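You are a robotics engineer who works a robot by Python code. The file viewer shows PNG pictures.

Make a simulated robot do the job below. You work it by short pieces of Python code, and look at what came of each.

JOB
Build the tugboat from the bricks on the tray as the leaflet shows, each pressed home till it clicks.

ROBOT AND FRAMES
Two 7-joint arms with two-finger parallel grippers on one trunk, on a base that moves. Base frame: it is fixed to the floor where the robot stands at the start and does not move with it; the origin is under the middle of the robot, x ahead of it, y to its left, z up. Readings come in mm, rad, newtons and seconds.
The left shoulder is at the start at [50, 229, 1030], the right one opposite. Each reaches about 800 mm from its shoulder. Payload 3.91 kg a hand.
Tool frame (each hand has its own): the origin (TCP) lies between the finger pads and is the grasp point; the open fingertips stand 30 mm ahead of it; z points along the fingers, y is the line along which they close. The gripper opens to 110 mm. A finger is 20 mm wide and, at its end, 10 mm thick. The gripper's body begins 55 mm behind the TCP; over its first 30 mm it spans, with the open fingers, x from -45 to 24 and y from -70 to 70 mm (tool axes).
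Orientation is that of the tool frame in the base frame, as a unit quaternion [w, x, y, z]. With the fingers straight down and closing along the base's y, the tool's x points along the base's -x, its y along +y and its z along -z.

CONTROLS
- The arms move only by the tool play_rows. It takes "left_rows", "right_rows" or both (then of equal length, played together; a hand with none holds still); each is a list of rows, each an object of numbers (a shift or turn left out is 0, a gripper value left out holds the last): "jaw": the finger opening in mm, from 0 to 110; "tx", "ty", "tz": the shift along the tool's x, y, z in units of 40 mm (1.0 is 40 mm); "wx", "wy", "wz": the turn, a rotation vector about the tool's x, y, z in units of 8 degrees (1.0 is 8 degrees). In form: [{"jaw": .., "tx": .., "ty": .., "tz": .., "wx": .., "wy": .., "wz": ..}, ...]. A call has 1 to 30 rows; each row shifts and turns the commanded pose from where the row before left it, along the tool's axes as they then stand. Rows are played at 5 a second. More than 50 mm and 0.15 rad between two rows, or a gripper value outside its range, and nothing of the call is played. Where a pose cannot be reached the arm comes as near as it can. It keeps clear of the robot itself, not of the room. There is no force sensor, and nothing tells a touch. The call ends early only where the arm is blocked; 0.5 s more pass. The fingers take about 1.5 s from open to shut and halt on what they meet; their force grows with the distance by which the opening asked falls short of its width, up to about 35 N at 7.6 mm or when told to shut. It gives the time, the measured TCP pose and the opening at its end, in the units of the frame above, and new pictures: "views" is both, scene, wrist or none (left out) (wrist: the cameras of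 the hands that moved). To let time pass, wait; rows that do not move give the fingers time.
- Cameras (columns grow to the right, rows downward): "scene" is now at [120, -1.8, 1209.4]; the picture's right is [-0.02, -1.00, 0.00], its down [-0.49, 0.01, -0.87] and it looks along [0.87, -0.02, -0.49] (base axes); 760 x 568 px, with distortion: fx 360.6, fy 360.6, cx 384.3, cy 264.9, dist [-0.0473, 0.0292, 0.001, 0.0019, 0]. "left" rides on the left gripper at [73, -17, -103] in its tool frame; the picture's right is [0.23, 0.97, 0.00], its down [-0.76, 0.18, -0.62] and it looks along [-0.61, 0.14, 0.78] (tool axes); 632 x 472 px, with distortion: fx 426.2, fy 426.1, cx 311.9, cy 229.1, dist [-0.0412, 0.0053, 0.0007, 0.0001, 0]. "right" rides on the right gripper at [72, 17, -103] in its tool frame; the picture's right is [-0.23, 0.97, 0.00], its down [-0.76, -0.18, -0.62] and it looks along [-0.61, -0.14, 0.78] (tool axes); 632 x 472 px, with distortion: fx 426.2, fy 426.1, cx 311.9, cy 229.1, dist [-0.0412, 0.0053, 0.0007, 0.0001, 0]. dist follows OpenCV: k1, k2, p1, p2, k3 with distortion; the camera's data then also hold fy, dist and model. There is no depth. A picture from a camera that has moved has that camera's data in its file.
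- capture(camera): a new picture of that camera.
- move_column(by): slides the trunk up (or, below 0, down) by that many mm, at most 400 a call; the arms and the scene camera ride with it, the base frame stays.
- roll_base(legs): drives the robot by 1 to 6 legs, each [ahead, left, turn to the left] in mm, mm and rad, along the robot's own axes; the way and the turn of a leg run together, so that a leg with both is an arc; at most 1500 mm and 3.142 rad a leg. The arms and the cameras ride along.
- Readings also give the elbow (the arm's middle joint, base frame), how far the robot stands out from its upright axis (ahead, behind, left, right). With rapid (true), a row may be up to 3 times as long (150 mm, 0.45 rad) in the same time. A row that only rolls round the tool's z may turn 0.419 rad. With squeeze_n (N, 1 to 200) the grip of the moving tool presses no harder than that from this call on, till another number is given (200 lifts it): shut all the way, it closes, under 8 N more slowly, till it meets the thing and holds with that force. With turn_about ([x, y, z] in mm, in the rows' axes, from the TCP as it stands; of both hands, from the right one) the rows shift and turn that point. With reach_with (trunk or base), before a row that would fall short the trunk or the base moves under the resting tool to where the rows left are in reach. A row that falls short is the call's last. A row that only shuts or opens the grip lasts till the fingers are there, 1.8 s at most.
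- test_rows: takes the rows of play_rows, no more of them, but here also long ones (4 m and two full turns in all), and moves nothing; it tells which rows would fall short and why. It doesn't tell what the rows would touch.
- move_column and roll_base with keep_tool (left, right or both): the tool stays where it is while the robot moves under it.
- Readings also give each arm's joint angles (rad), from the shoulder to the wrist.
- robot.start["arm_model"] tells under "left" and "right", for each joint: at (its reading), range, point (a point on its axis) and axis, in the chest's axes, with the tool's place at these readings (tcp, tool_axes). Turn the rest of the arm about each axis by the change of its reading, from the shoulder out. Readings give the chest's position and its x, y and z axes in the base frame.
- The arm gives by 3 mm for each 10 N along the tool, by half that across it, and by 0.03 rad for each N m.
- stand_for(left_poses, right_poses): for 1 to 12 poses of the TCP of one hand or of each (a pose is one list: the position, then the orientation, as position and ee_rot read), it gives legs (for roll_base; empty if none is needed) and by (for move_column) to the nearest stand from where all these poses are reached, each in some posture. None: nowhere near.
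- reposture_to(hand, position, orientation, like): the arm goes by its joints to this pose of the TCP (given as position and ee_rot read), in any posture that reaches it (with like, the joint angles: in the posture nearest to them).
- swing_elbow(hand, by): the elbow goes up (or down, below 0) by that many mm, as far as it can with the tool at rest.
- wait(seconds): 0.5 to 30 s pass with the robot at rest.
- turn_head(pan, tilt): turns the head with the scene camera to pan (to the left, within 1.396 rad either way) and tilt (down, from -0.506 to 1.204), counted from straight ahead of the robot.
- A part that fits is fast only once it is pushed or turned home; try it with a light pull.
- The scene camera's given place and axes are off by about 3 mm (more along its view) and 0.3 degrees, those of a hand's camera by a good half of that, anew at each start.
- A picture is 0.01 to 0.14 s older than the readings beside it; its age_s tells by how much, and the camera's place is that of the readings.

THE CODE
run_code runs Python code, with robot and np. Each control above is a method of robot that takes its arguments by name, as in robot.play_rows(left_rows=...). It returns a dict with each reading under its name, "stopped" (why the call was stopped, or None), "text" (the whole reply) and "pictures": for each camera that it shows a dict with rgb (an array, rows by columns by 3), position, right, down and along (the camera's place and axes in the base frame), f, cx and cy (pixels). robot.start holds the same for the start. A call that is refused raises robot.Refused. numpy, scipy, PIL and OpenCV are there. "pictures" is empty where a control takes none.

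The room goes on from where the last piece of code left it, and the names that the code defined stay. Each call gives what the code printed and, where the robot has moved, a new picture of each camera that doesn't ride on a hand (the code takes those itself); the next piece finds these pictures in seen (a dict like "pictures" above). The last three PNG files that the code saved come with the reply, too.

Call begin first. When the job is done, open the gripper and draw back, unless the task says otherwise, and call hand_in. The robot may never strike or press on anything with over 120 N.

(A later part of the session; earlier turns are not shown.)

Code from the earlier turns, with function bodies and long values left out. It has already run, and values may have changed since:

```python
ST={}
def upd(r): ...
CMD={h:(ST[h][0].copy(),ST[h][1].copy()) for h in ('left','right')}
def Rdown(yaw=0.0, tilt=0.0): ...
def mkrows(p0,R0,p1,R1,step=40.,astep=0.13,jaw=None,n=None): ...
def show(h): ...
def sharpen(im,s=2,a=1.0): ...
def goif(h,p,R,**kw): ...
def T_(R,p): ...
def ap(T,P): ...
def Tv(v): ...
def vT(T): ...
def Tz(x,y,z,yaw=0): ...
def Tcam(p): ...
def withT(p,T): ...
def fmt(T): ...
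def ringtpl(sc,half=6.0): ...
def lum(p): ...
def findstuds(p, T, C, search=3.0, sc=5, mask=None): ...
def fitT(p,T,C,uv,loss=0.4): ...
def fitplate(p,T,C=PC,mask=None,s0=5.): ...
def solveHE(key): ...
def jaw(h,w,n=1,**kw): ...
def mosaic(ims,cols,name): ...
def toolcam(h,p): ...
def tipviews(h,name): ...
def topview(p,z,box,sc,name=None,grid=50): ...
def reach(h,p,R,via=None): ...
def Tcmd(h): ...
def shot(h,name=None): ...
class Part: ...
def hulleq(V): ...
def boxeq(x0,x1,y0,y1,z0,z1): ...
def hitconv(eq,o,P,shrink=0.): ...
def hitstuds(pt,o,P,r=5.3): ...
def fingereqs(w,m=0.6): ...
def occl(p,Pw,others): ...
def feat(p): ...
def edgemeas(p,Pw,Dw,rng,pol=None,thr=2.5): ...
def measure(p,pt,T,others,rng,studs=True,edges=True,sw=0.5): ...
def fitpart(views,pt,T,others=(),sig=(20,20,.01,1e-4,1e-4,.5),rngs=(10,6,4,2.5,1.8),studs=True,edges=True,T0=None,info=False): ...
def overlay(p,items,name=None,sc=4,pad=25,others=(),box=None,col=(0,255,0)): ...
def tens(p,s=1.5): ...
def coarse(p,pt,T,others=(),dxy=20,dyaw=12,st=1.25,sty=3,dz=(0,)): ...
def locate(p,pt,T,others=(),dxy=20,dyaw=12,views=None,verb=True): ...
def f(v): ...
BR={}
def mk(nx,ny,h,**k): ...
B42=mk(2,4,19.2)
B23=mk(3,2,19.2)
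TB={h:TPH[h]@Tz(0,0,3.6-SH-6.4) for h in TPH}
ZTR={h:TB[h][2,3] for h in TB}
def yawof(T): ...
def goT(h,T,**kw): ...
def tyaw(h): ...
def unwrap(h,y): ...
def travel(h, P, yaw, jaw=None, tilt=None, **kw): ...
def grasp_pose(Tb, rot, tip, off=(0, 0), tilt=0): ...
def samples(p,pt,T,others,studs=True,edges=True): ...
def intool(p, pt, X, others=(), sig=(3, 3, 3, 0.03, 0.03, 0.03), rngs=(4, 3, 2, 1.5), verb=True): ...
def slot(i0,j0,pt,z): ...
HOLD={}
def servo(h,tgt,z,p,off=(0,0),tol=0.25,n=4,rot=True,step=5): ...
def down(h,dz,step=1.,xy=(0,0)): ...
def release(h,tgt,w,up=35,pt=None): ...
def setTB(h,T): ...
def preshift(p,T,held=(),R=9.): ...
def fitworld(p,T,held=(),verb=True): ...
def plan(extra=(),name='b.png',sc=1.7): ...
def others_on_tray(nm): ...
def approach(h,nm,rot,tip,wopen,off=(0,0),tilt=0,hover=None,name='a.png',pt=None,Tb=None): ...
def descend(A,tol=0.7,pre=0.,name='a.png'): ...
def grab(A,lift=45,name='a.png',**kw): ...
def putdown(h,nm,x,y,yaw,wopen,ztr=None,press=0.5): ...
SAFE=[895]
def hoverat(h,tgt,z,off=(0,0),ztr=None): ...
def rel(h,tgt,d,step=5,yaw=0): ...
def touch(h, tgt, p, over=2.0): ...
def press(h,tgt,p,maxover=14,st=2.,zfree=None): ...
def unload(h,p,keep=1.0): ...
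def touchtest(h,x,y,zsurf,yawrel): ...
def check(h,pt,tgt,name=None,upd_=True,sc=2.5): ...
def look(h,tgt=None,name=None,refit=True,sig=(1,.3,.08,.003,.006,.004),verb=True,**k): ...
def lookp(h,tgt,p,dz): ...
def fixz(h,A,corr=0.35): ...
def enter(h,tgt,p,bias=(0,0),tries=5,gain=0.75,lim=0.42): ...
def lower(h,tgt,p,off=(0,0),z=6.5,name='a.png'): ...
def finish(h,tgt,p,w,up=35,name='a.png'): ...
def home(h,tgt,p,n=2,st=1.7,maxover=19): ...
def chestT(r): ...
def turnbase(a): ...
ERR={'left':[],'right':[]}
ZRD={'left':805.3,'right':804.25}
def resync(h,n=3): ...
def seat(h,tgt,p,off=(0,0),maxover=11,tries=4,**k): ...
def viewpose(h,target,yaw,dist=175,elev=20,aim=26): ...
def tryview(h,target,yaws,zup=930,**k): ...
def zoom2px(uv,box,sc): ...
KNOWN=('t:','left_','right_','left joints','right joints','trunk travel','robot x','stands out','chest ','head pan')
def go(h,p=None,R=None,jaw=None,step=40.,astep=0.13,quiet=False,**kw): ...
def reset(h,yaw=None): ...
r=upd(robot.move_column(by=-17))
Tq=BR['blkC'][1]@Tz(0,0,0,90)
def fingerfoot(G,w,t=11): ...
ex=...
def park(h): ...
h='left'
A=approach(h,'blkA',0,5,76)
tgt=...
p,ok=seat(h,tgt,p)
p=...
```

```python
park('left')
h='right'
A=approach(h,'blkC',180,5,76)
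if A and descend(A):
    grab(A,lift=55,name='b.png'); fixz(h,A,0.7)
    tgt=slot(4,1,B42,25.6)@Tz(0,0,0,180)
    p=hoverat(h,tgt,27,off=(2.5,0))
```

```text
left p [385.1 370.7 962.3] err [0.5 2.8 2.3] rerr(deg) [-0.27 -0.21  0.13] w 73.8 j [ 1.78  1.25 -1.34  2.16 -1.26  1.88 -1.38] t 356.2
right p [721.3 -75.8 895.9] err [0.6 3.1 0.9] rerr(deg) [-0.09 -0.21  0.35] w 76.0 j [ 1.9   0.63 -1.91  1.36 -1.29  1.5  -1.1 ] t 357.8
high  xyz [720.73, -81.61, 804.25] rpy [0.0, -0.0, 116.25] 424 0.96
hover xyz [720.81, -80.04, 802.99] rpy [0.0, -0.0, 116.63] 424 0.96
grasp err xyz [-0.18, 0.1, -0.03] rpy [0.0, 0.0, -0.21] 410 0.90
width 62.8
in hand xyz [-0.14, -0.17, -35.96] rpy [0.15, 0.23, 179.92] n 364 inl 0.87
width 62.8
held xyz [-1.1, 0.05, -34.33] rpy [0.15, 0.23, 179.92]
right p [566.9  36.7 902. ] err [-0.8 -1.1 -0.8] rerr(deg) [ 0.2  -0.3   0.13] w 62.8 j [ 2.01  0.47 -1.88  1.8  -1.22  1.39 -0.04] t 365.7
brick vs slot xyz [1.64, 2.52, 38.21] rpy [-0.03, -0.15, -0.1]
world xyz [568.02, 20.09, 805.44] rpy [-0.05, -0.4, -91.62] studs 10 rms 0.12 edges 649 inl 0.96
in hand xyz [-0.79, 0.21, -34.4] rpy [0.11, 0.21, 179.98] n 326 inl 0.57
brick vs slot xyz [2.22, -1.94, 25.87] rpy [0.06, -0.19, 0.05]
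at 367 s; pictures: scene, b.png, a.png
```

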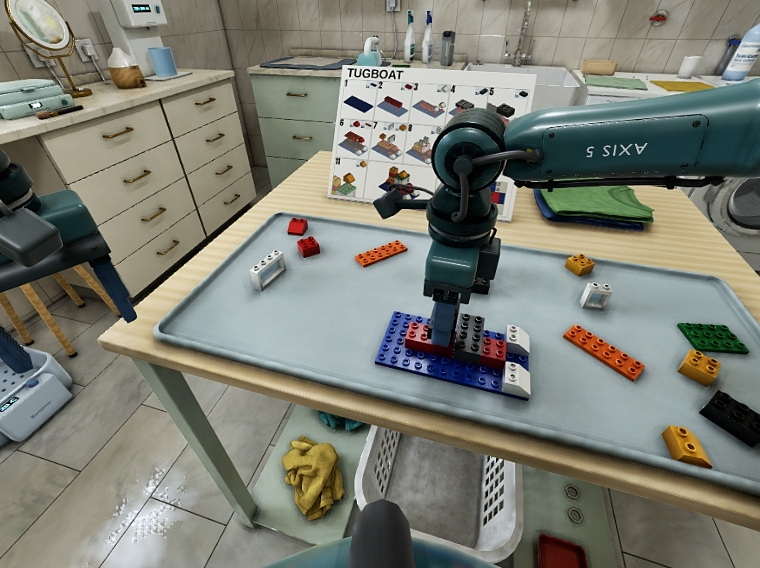

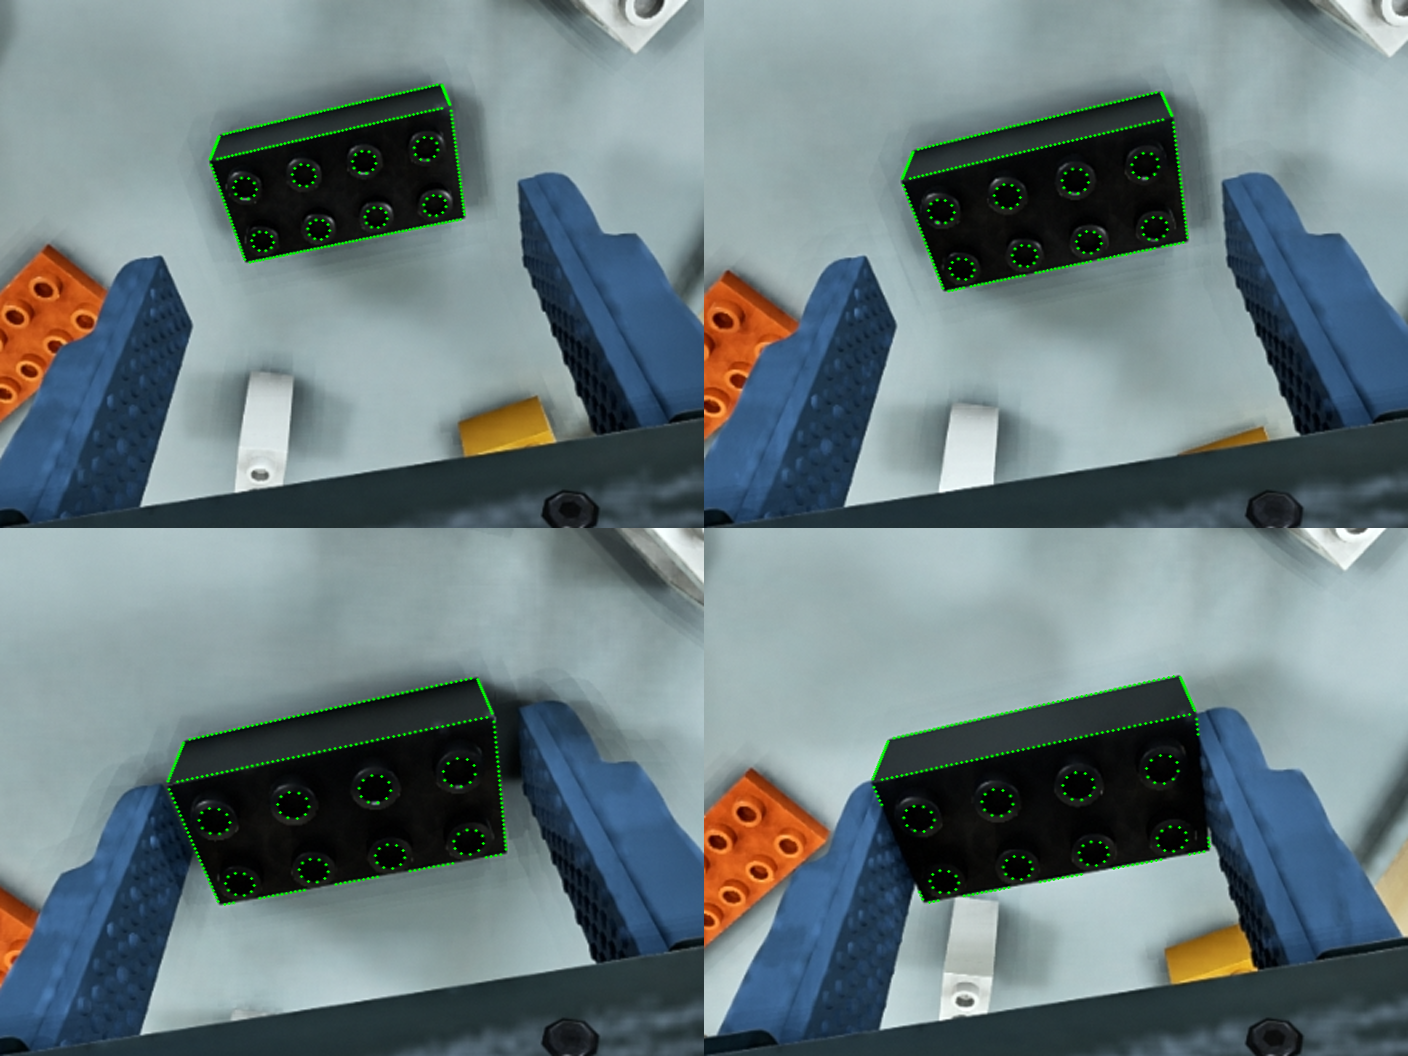

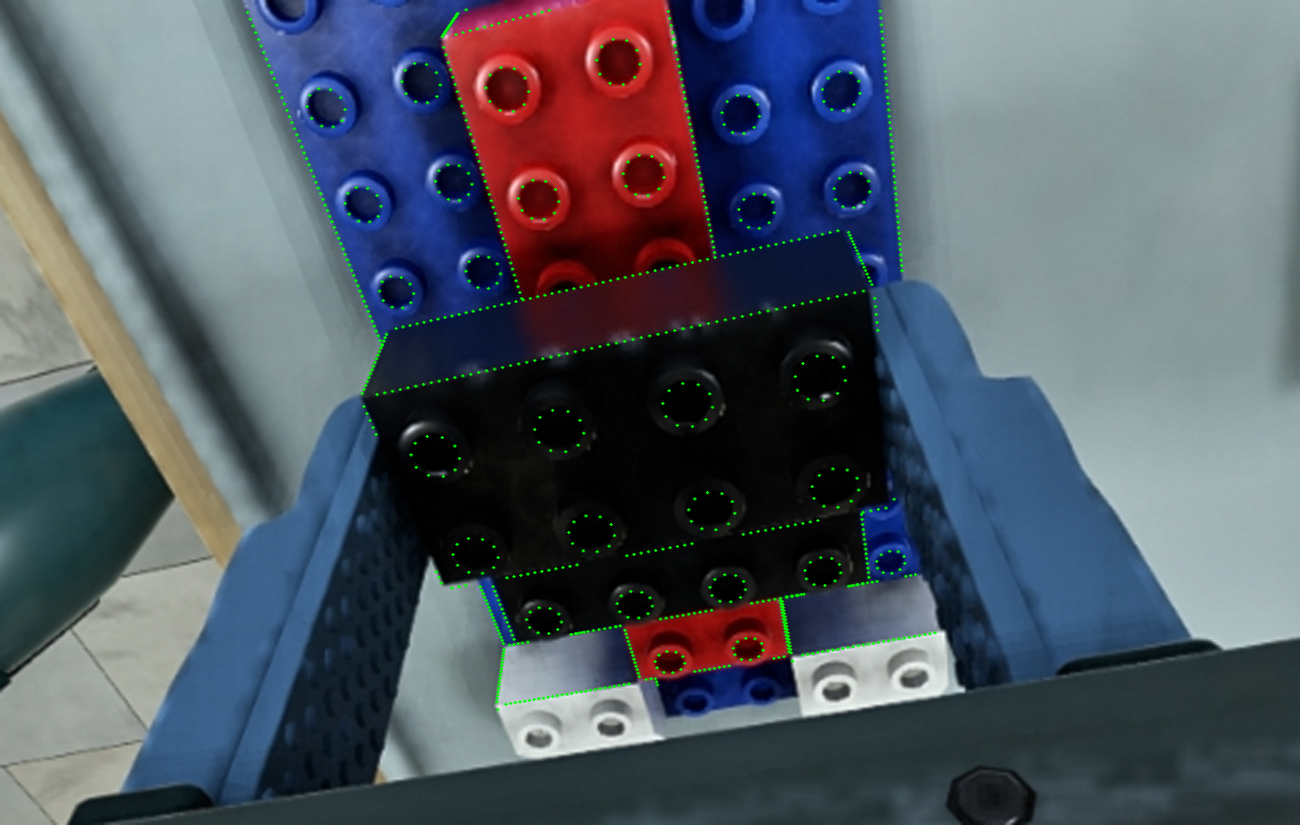

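```python
pt,X=HOLD[h]
X2=intool(p,pt,p['X'],p['items'][:-1],sig=(2,.3,2,.003,.005,.004),rngs=(3,2,1.5,1.5))
# dark bricks fit about 0.5 mm too far away
A['X']=X2; HOLD[h]=(pt,X2); fixz(h,A,0.4)
p=look(h,tgt)
p,ok=seat(h,tgt,p,off=(1.8,0),bias=(-0.1,0))
if ok: p=finish(h,tgt,p,74)
```

```text
in hand xyz [-0.23, -0.17, -35.76] rpy [0.12, 0.11, 179.91] n 344 inl 0.80
held xyz [-0.46, -0.12, -35.36] rpy [0.12, 0.11, 179.91]
world xyz [568.02, 20.09, 805.44] rpy [-0.06, -0.39, -91.62] studs 10 rms 0.12 edges 649 inl 0.96
in hand xyz [-0.38, -0.1, -35.41] rpy [0.12, 0.08, 179.92] n 345 inl 0.72
brick vs slot xyz [1.82, -1.62, 24.85] rpy [0.06, -0.31, -0.01]
world xyz [568.47, 19.85, 804.77] rpy [-0.13, -0.1, -91.65] studs 7 rms 0.14 edges 467 inl 0.92
in hand xyz [-0.38, -0.1, -35.45] rpy [0.08, 0.07, 179.87] n 342 inl 0.70
brick vs slot xyz [2.32, 0.49, 7.04] rpy [-0.05, -0.04, -0.02]
brick vs slot xyz [0.23, -0.05, 5.97] rpy [-0.02, -0.23, -0.04]
 touch: brick vs slot xyz [-0.2, 0.01, 3.54] rpy [-0.02, -0.29, -0.04]
entered
brick vs slot xyz [-0.27, 0.04, 3.13] rpy [-0.03, -0.47, -0.04]
     overtravel 3.2 X xyz [-0.35, -0.13, -35.7] rpy [0.11, -0.21, 179.88]
brick vs slot xyz [-0.24, 0.04, 2.4] rpy [-0.16, -0.37, -0.04]
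     overtravel 4.5 X xyz [-0.35, -0.12, -35.69] rpy [0.11, -0.14, 179.87]
brick vs slot xyz [-0.32, -0.01, -0.01] rpy [-0.02, -0.23, -0.07]
     overtravel 4.1 X xyz [-0.3, -0.12, -35.71] rpy [0.11, -0.07, 179.9]
down True
brick vs slot xyz [-0.31, -0.01, -0.03] rpy [-0.06, -0.24, -0.06]
     overtravel 5.8 X xyz [-0.31, -0.12, -35.69] rpy [0.11, -0.14, 179.9]
brick vs slot xyz [-0.31, 0.04, -0.25] rpy [-0.2, -0.56, -0.06]
     overtravel 7.3 X xyz [-0.33, -0.13, -35.76] rpy [0.12, -0.27, 179.9]
brick vs slot xyz [-0.3, 0.04, -0.32] rpy [-0.19, -0.63, -0.04]
     overtravel 9.0 X xyz [-0.34, -0.13, -35.81] rpy [0.13, -0.34, 179.91]
world xyz [568.39, 21.02, 806.03] rpy [-0.19, -0.19, -91.61] studs 9 rms 0.14 edges 908 inl 0.94
placed vs slot xyz [-0.02, -0.0, -0.08] rpy [-0.3, -0.77, -0.01] n 388 inl 0.81
at 377 s; pictures: scene, b.png, a.png
```

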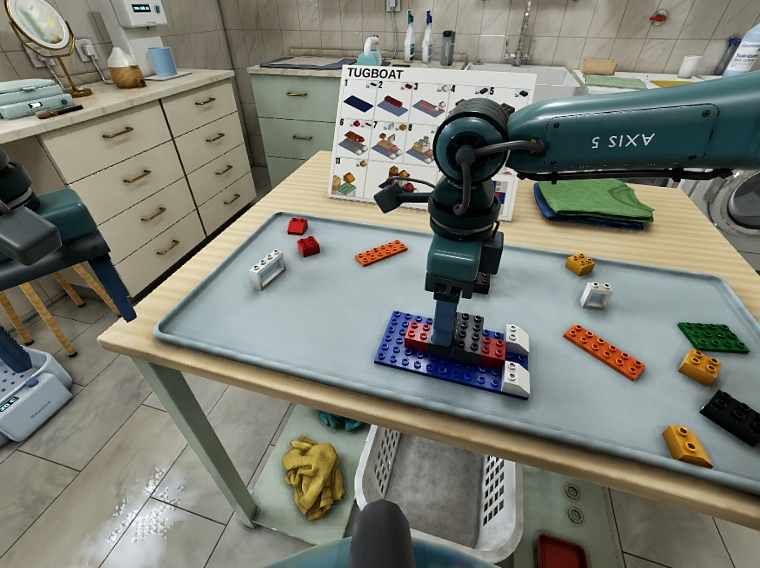

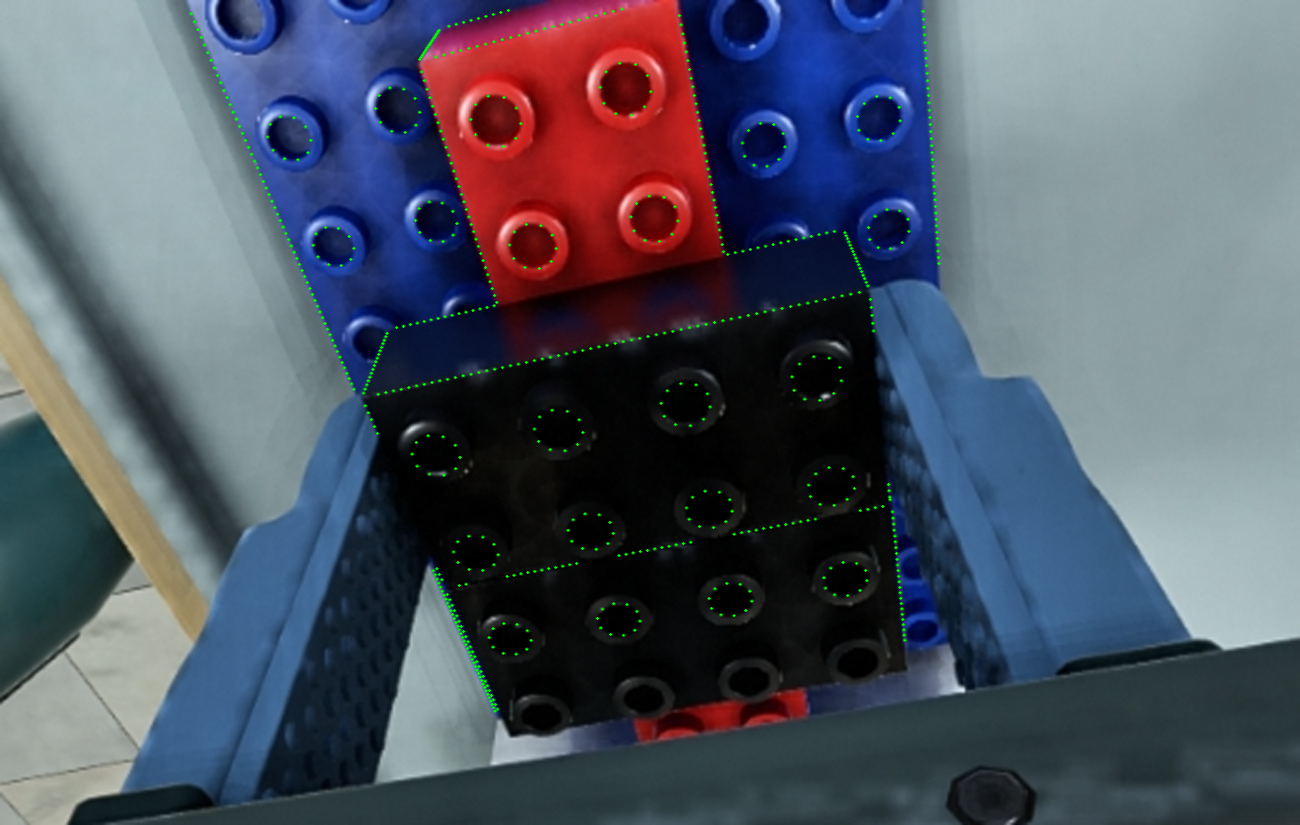

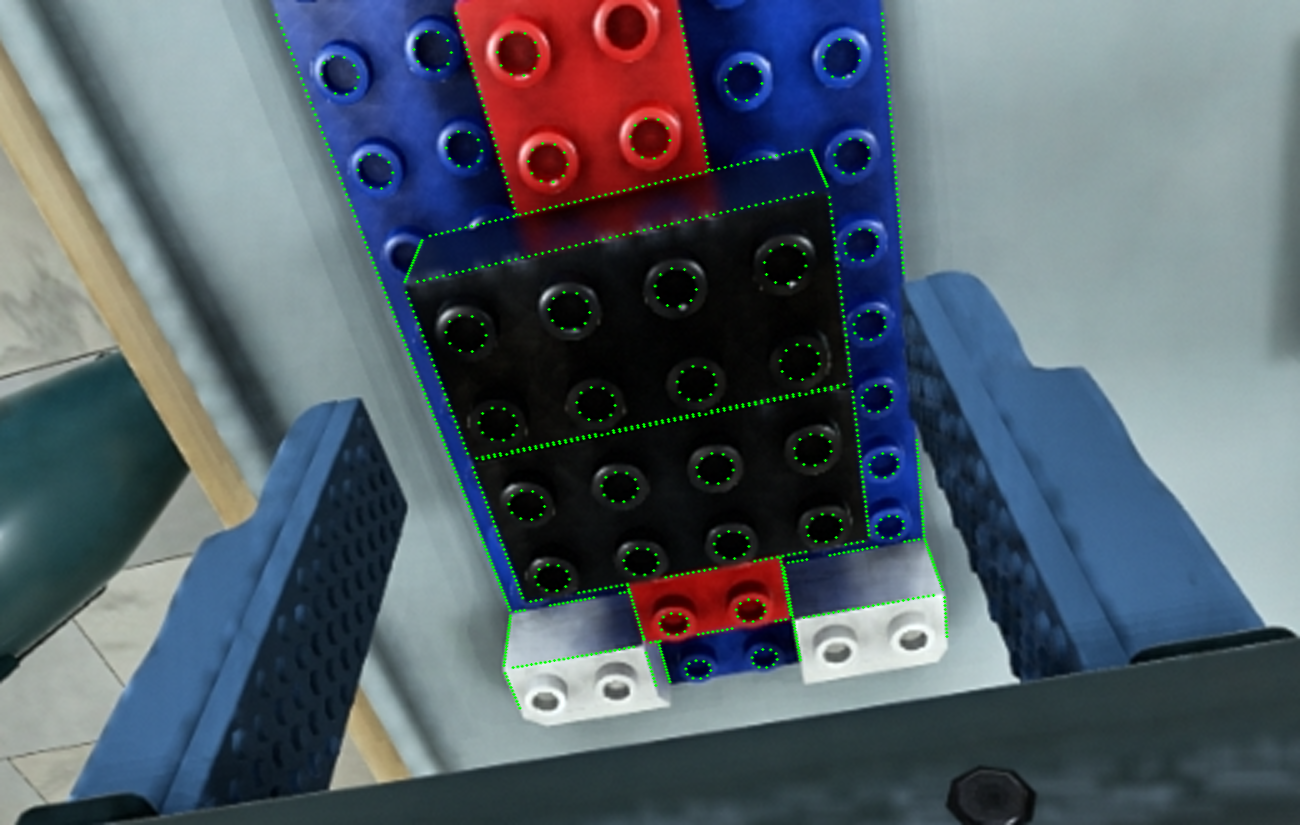

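```python
def fixfree(h,corr):
    pt,X=HOLD[h]; fixz(h,dict(X=X),corr)
A=approach(h,'blkB',180,5,76)
if A and descend(A):
    grab(A,lift=55,name='b.png'); fixfree(h,0.4)
    tgt=slot(2,1,B42,25.6)@Tz(0,0,0,180)
    p=hoverat(h,tgt,27,off=(2.5,0))
```

```text
right p [715.9  13.4 894.6] err [ 0.9  0.5 -0.4] rerr(deg) [ 0.28 -0.3  -0.04] w 75.5 j [ 1.8   0.41 -1.76  1.21 -1.35  1.55 -2.14] t 380.5
high  xyz [714.82, 12.14, 804.25] rpy [0.0, -0.0, -178.14] 388 0.93
hover xyz [714.35, 12.56, 804.62] rpy [0.0, -0.0, -178.06] 382 0.85
grasp err xyz [0.72, 0.12, -0.23] rpy [0.0, 0.0, -0.12] 391 0.92
width 62.7
in hand xyz [0.66, -0.15, -35.24] rpy [0.1, 0.01, 179.91] n 352 inl 0.93
width 62.7
held xyz [0.42, -0.09, -34.84] rpy [0.1, 0.01, 179.91]
right p [570.8  71.6 902. ] err [ 0.8 -0.3 -1.3] rerr(deg) [ 0.09 -0.07  0.26] w 62.7 j [ 1.99  0.35 -1.87  1.68 -1.19  1.39 -0.05] t 389.9
brick vs slot xyz [2.5, -0.29, 36.47] rpy [0.1, -0.04, 0.23]
world xyz [568.66, 21.02, 806.0] rpy [-0.06, 0.05, -91.64] studs 13 rms 0.10 edges 467 inl 0.83
in hand xyz [0.47, -0.16, -34.88] rpy [0.15, -0.16, -179.92] n 341 inl 0.82
brick vs slot xyz [2.55, 0.75, 25.16] rpy [0.09, -0.11, 0.19]
at 391 s; pictures: scene, b.png, a.png
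```

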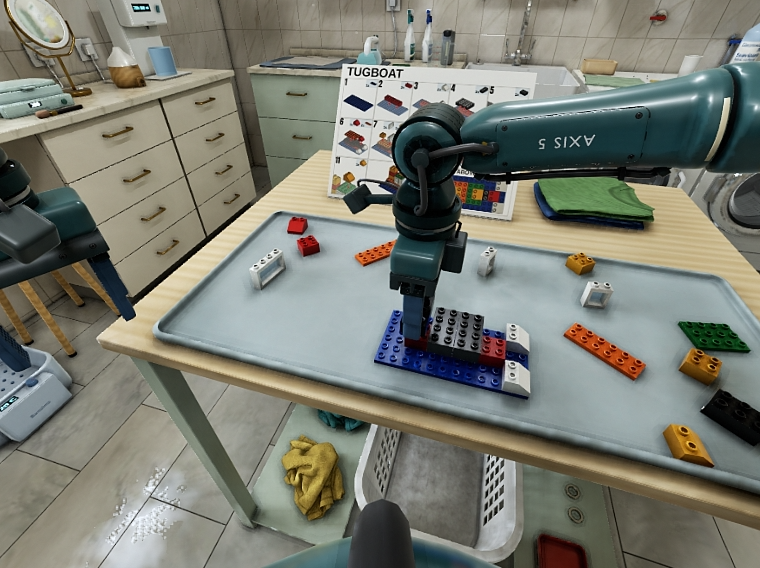

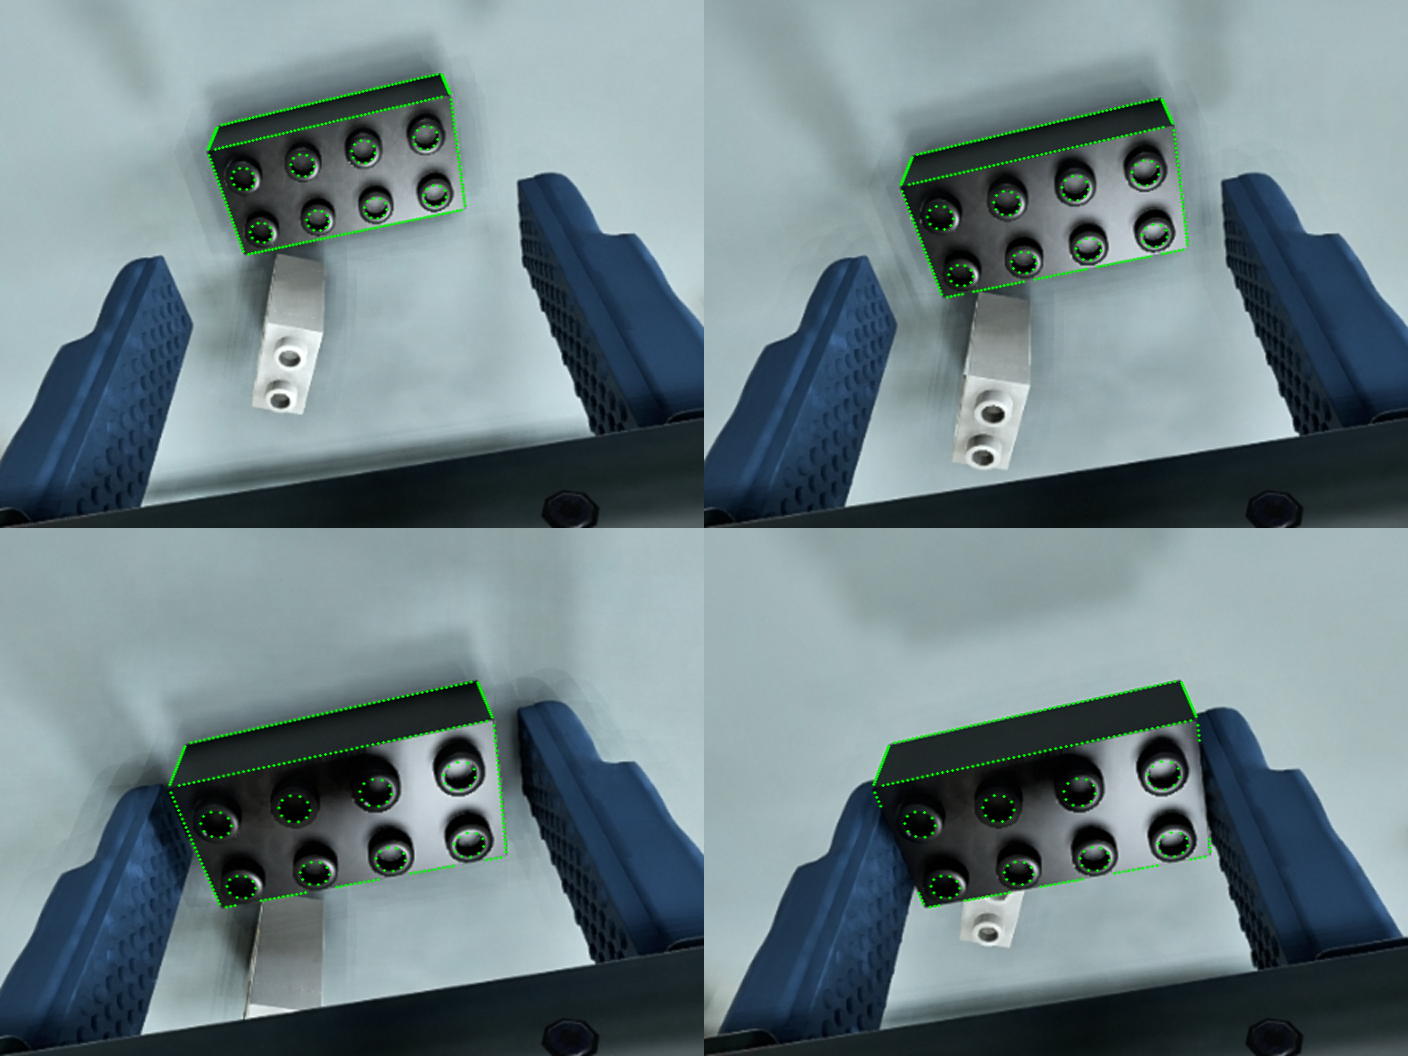

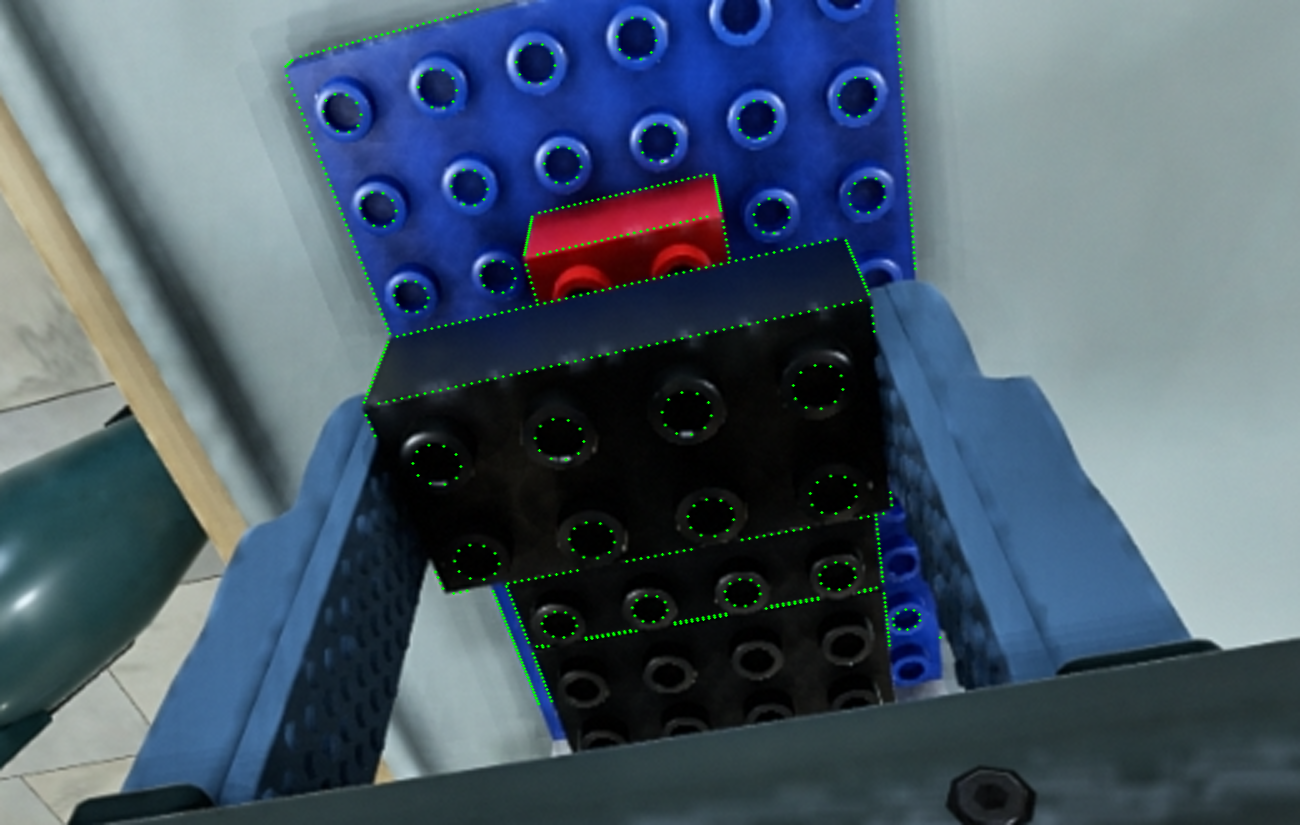

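```python
p,ok=seat(h,tgt,p,off=(1.8,0),bias=(-0.15,0))
if ok:
    p=finish(h,tgt,p,74,name='c.png')
    BR['blk23']=(B23,BR['blk23'][1]@Tz(0,0,0,180))
    SAFE[0]=910
    A=approach(h,'blk23',0,6.5,44,off=(-7,0))
```

```text
world xyz [568.37, 21.51, 805.98] rpy [0.16, -0.02, -91.26] studs 10 rms 0.12 edges 380 inl 0.76
in hand xyz [0.4, -0.11, -34.88] rpy [0.12, -0.33, -179.98] n 329 inl 0.81
brick vs slot xyz [1.33, -0.82, 6.58] rpy [0.28, -0.35, -0.44]
brick vs slot xyz [1.01, 0.3, 5.46] rpy [0.17, -0.37, 0.09]
brick vs slot xyz [0.11, -0.06, 6.34] rpy [0.14, -0.3, 0.1]
 touch: brick vs slot xyz [-0.52, 0.05, 3.37] rpy [0.27, -0.3, 0.01]
entered
brick vs slot xyz [-0.55, 0.11, 3.02] rpy [0.17, -0.39, 0.0]
     overtravel 2.9 X xyz [0.49, -0.16, -35.03] rpy [0.15, -0.35, -179.97]
brick vs slot xyz [-0.53, 0.1, 2.62] rpy [0.11, -0.46, -0.01]
     overtravel 4.5 X xyz [0.47, -0.15, -35.05] rpy [0.15, -0.36, -179.96]
brick vs slot xyz [-0.47, 0.07, 0.28] rpy [0.14, -0.72, -0.06]
     overtravel 4.2 X xyz [0.43, -0.15, -35.15] rpy [0.13, -0.55, 179.99]
down True
brick vs slot xyz [-0.49, 0.04, -0.31] rpy [0.08, -0.44, -0.04]
     overtravel 5.2 X xyz [0.48, -0.13, -35.03] rpy [0.16, -0.31, -179.97]
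brick vs slot xyz [-0.49, 0.05, -0.33] rpy [0.06, -0.45, -0.05]
     overtravel 6.9 X xyz [0.49, -0.14, -35.02] rpy [0.16, -0.33, -179.98]
world xyz [568.39, 22.85, 805.94] rpy [-0.23, 0.14, -91.45] studs 9 rms 0.14 edges 839 inl 0.89
placed vs slot xyz [-0.02, -0.0, 0.08] rpy [-0.18, -0.29, 0.02] n 401 inl 0.82
right p [ 558.2 -287.5  909.6] err [-0.2  0.7 -0.4] rerr(deg) [ 0.06 -0.1   0.07] w 43.9 j [ 2.27  1.53 -2.01  2.12 -1.41  1.77 -0.02] t 404.0
high  xyz [553.11, -295.08, 804.25] rpy [0.0, -0.0, -129.27] 329 0.92
hover xyz [551.41, -294.81, 803.59] rpy [-0.0, -0.0, -129.26] 319 0.88
at 405 s; pictures: scene, b.png, c.png, a.png
```

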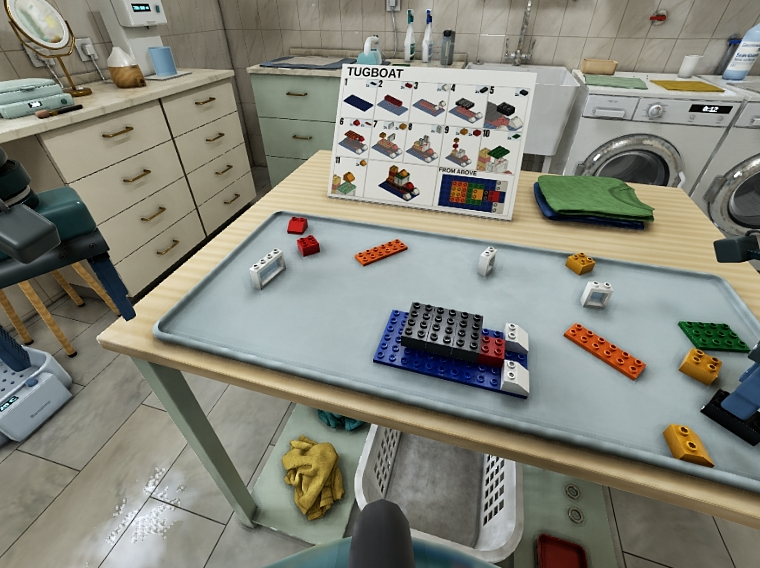

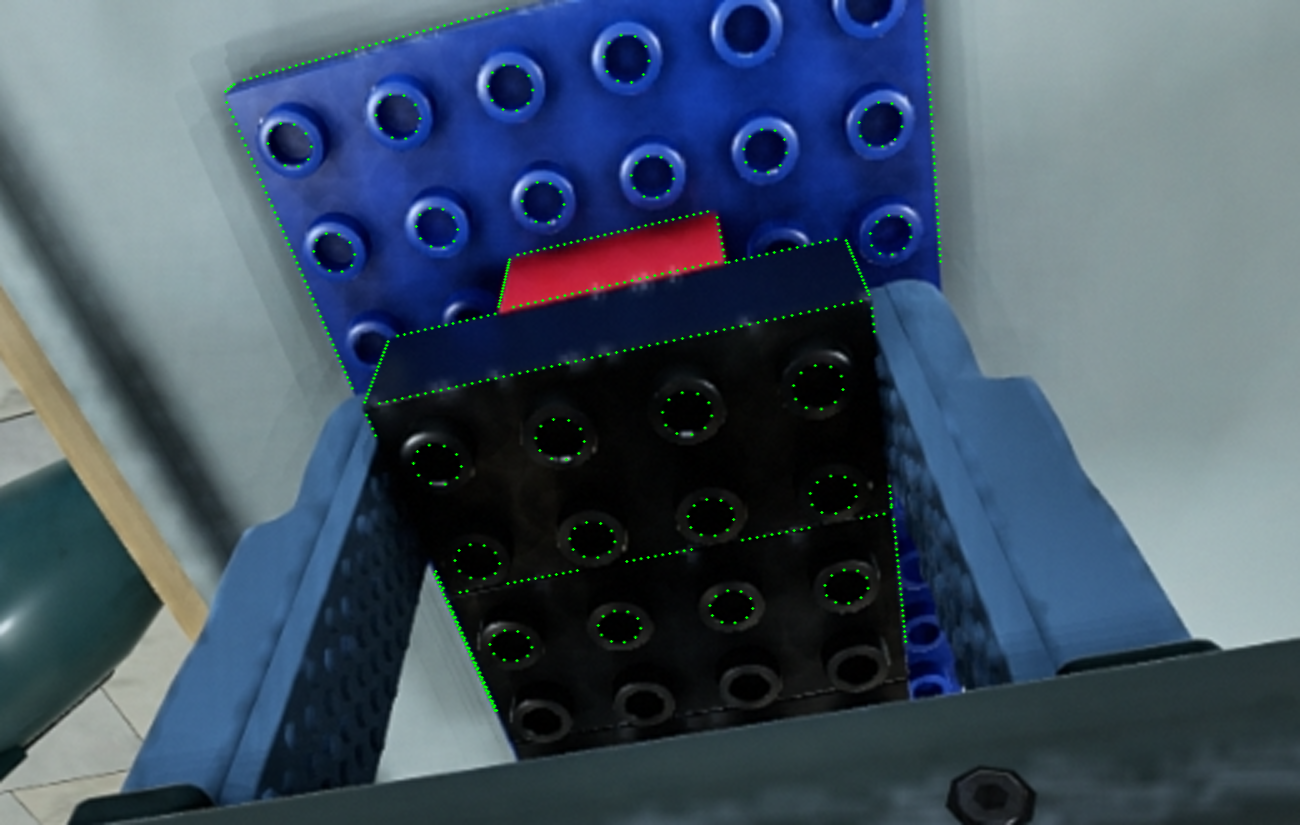

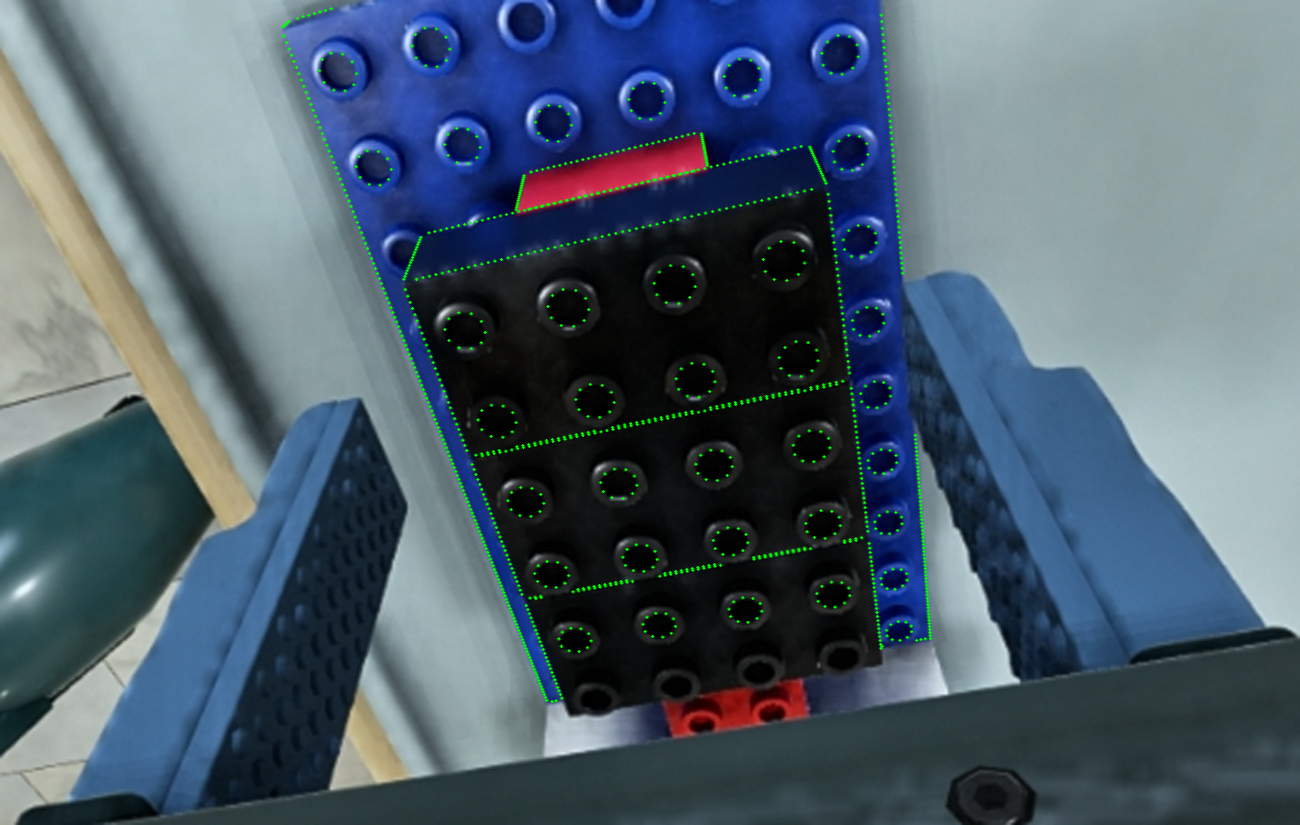

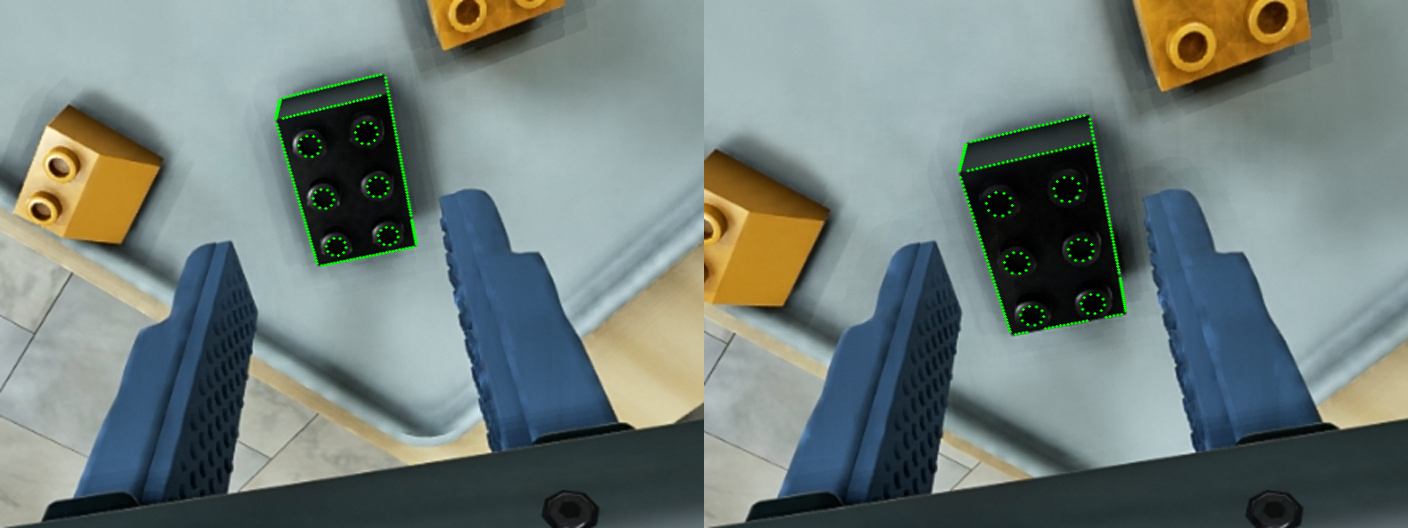

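```python
if descend(A):
    grab(A,lift=55,name='b.png'); fixfree(h,0.4)
    tgt=slot(8,2,B23,25.6)
    p=hoverat(h,tgt,27,off=(2.5,0))
```

```text
grasp err xyz [0.18, 0.89, 1.07] rpy [0.0, -0.0, -0.03] 304 0.91
grasp err xyz [0.91, -0.23, 0.6] rpy [0.0, 0.0, 0.05] 307 0.88
grasp err xyz [-0.51, -0.02, -0.5] rpy [0.0, 0.0, 0.06] 309 0.91
width 30.5
in hand xyz [6.53, -0.19, -36.99] rpy [-0.04, -0.37, -0.01] n 216 inl 0.91
width 30.5
held xyz [6.27, -0.13, -36.59] rpy [-0.04, -0.37, -0.01]
right p [566.1 -28.6 902.4] err [-1.1  0.7 -2.6] rerr(deg) [ 0.27 -0.21  0.02] w 30.3 j [ 2.03  0.68 -1.9   1.95 -1.25  1.42 -0.1 ] t 413.3
brick vs slot xyz [0.48, -1.73, 35.54] rpy [-0.06, -0.23, 0.01]
world xyz [568.74, 21.02, 805.23] rpy [-0.04, -0.23, -91.34] studs 3 rms 0.16 edges 549 inl 0.89
in hand xyz [6.32, -0.12, -36.62] rpy [-0.08, -0.4, 0.04] n 207 inl 0.93
brick vs slot xyz [3.33, 1.21, 25.75] rpy [-0.05, -0.17, -0.06]
at 415 s; pictures: scene, b.png, a.png
```

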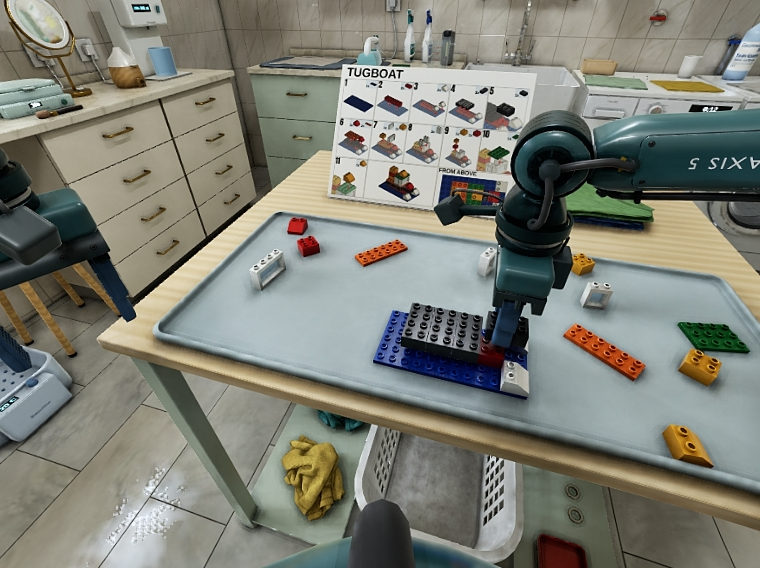

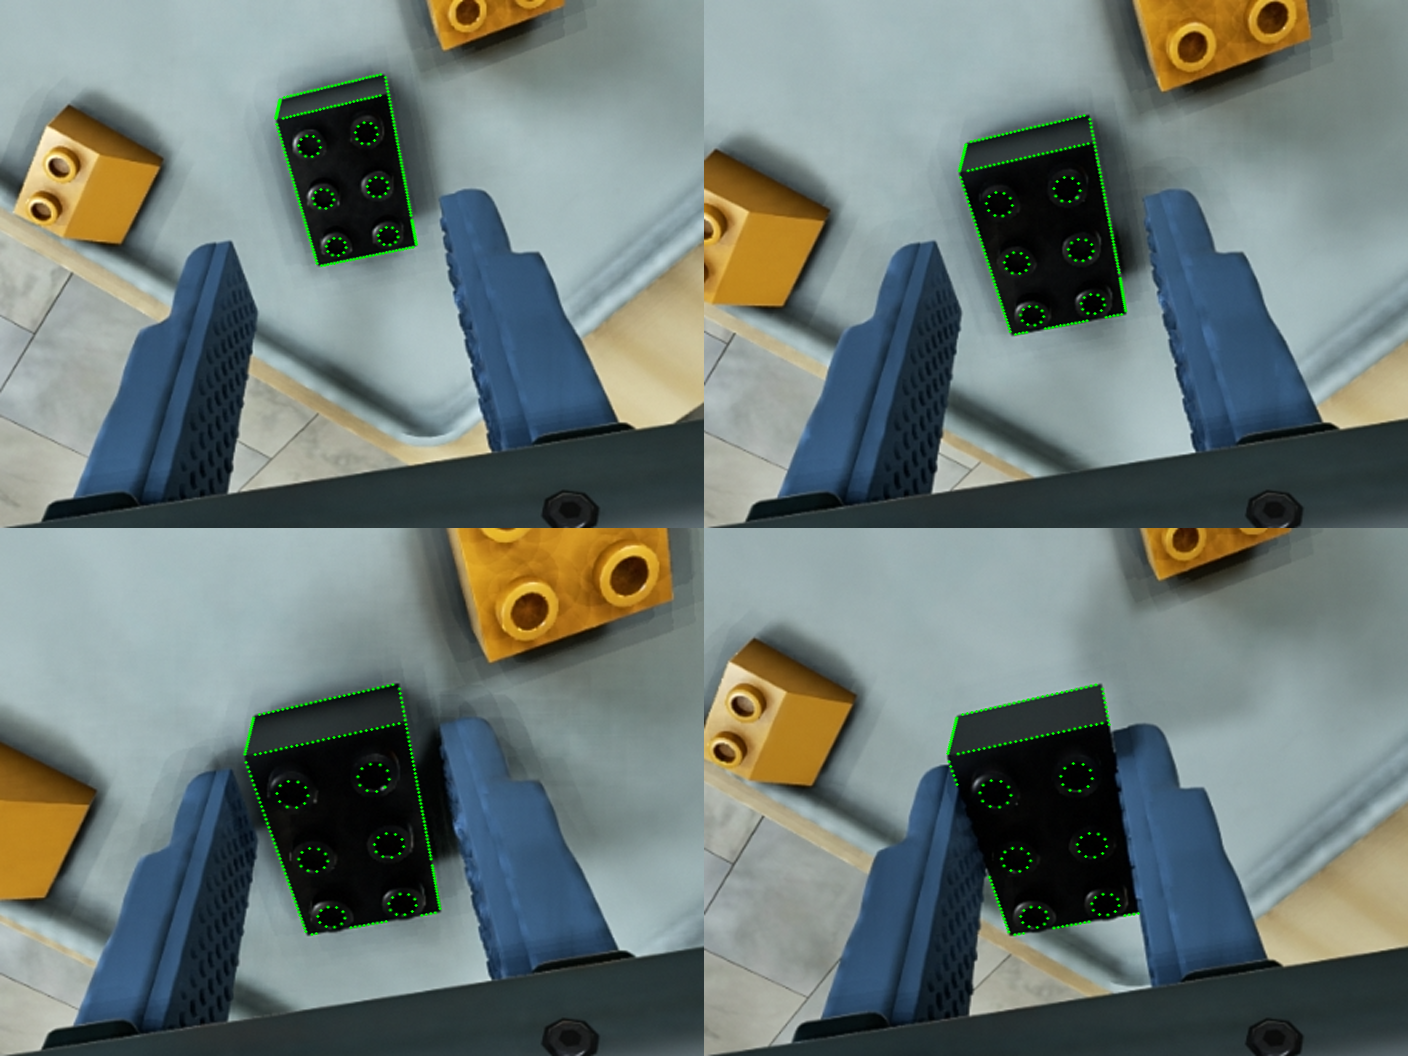

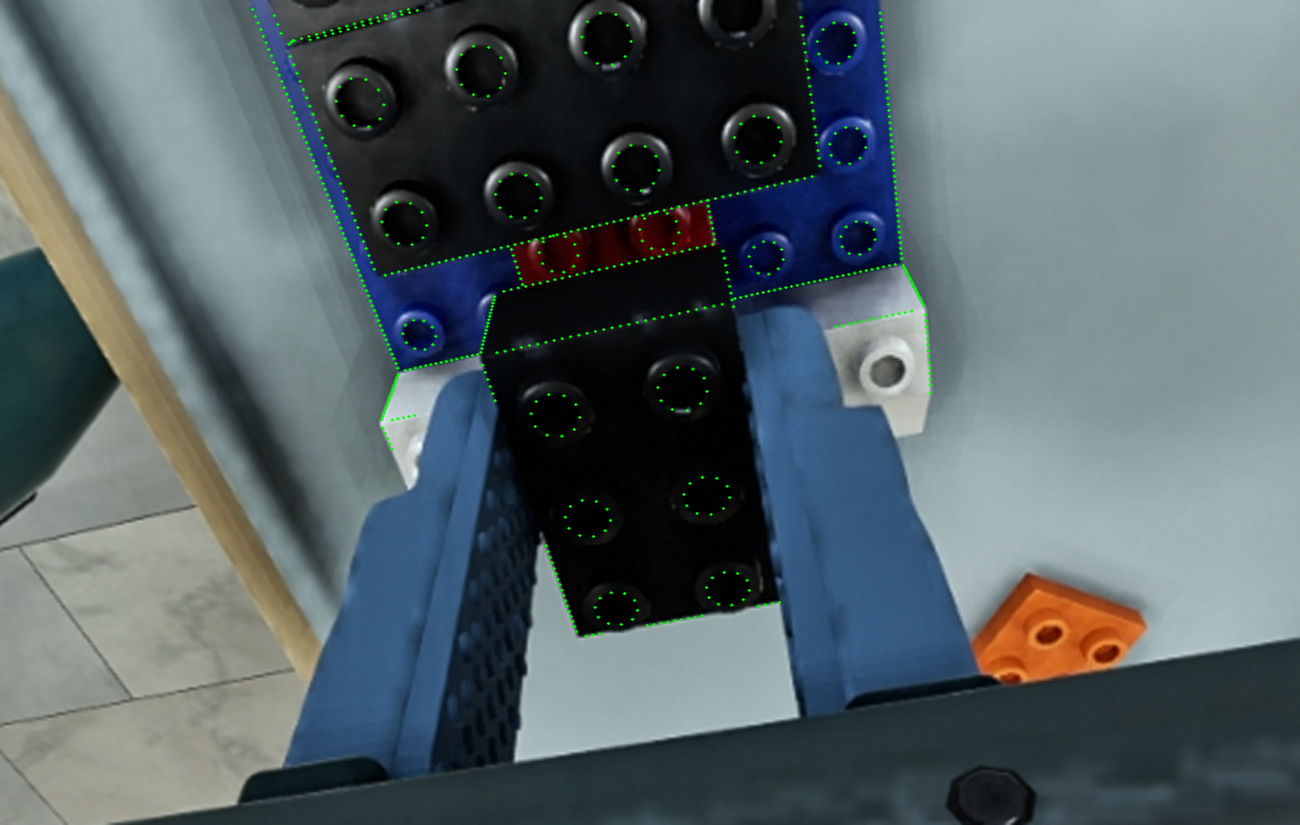

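```python
p,ok=seat(h,tgt,p,off=(1.8,0),bias=(0.3,0))
if ok: p=finish(h,tgt,p,42,name='c.png')
```

```text
world xyz [569.59, 22.09, 805.17] rpy [-0.05, -0.32, -91.28] studs 1 rms 0.35 edges 532 inl 0.87
in hand xyz [6.27, -0.1, -36.64] rpy [-0.1, -0.37, -0.03] n 177 inl 0.93
brick vs slot xyz [2.82, -0.85, 6.45] rpy [-0.05, -0.05, -0.12]
brick vs slot xyz [1.65, -0.16, 6.46] rpy [-0.07, -0.13, -0.13]
brick vs slot xyz [-0.13, 0.09, 5.49] rpy [-0.03, -0.08, -0.17]
 touch: brick vs slot xyz [0.24, -0.06, 3.39] rpy [-0.08, -0.11, -0.15]
entered
brick vs slot xyz [0.31, -0.06, 2.91] rpy [-0.11, -0.11, -0.15]
     overtravel 2.8 X xyz [6.32, -0.15, -36.73] rpy [-0.1, -0.37, 0.02]
brick vs slot xyz [0.26, -0.08, 2.56] rpy [0.08, -0.08, -0.18]
     overtravel 4.4 X xyz [6.32, -0.14, -36.73] rpy [-0.1, -0.36, 0.02]
brick vs slot xyz [0.25, -0.04, 1.28] rpy [0.03, 0.02, -0.16]
     overtravel 5.2 X xyz [6.32, -0.14, -36.73] rpy [-0.09, -0.32, 0.01]
brick vs slot xyz [0.16, -0.06, -0.24] rpy [0.07, -0.46, -0.16]
     overtravel 5.7 X xyz [6.31, -0.12, -36.71] rpy [-0.09, -0.78, 0.05]
down True
brick vs slot xyz [0.17, -0.05, -0.28] rpy [0.04, -0.45, -0.14]
     overtravel 7.3 X xyz [6.31, -0.12, -36.71] rpy [-0.09, -0.78, 0.06]
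brick vs slot xyz [0.17, -0.06, -0.29] rpy [0.07, -0.39, -0.16]
     overtravel 9.0 X xyz [6.31, -0.12, -36.7] rpy [-0.09, -0.75, 0.06]
world xyz [570.16, 23.72, 804.5] rpy [-0.13, -0.37, -91.42] studs 3 rms 0.35 edges 584 inl 0.91
placed vs slot xyz [0.0, 0.0, -0.12] rpy [-0.09, -0.25, -0.0] n 254 inl 0.94
at 426 s; pictures: scene, a.png, b.png, c.png
```

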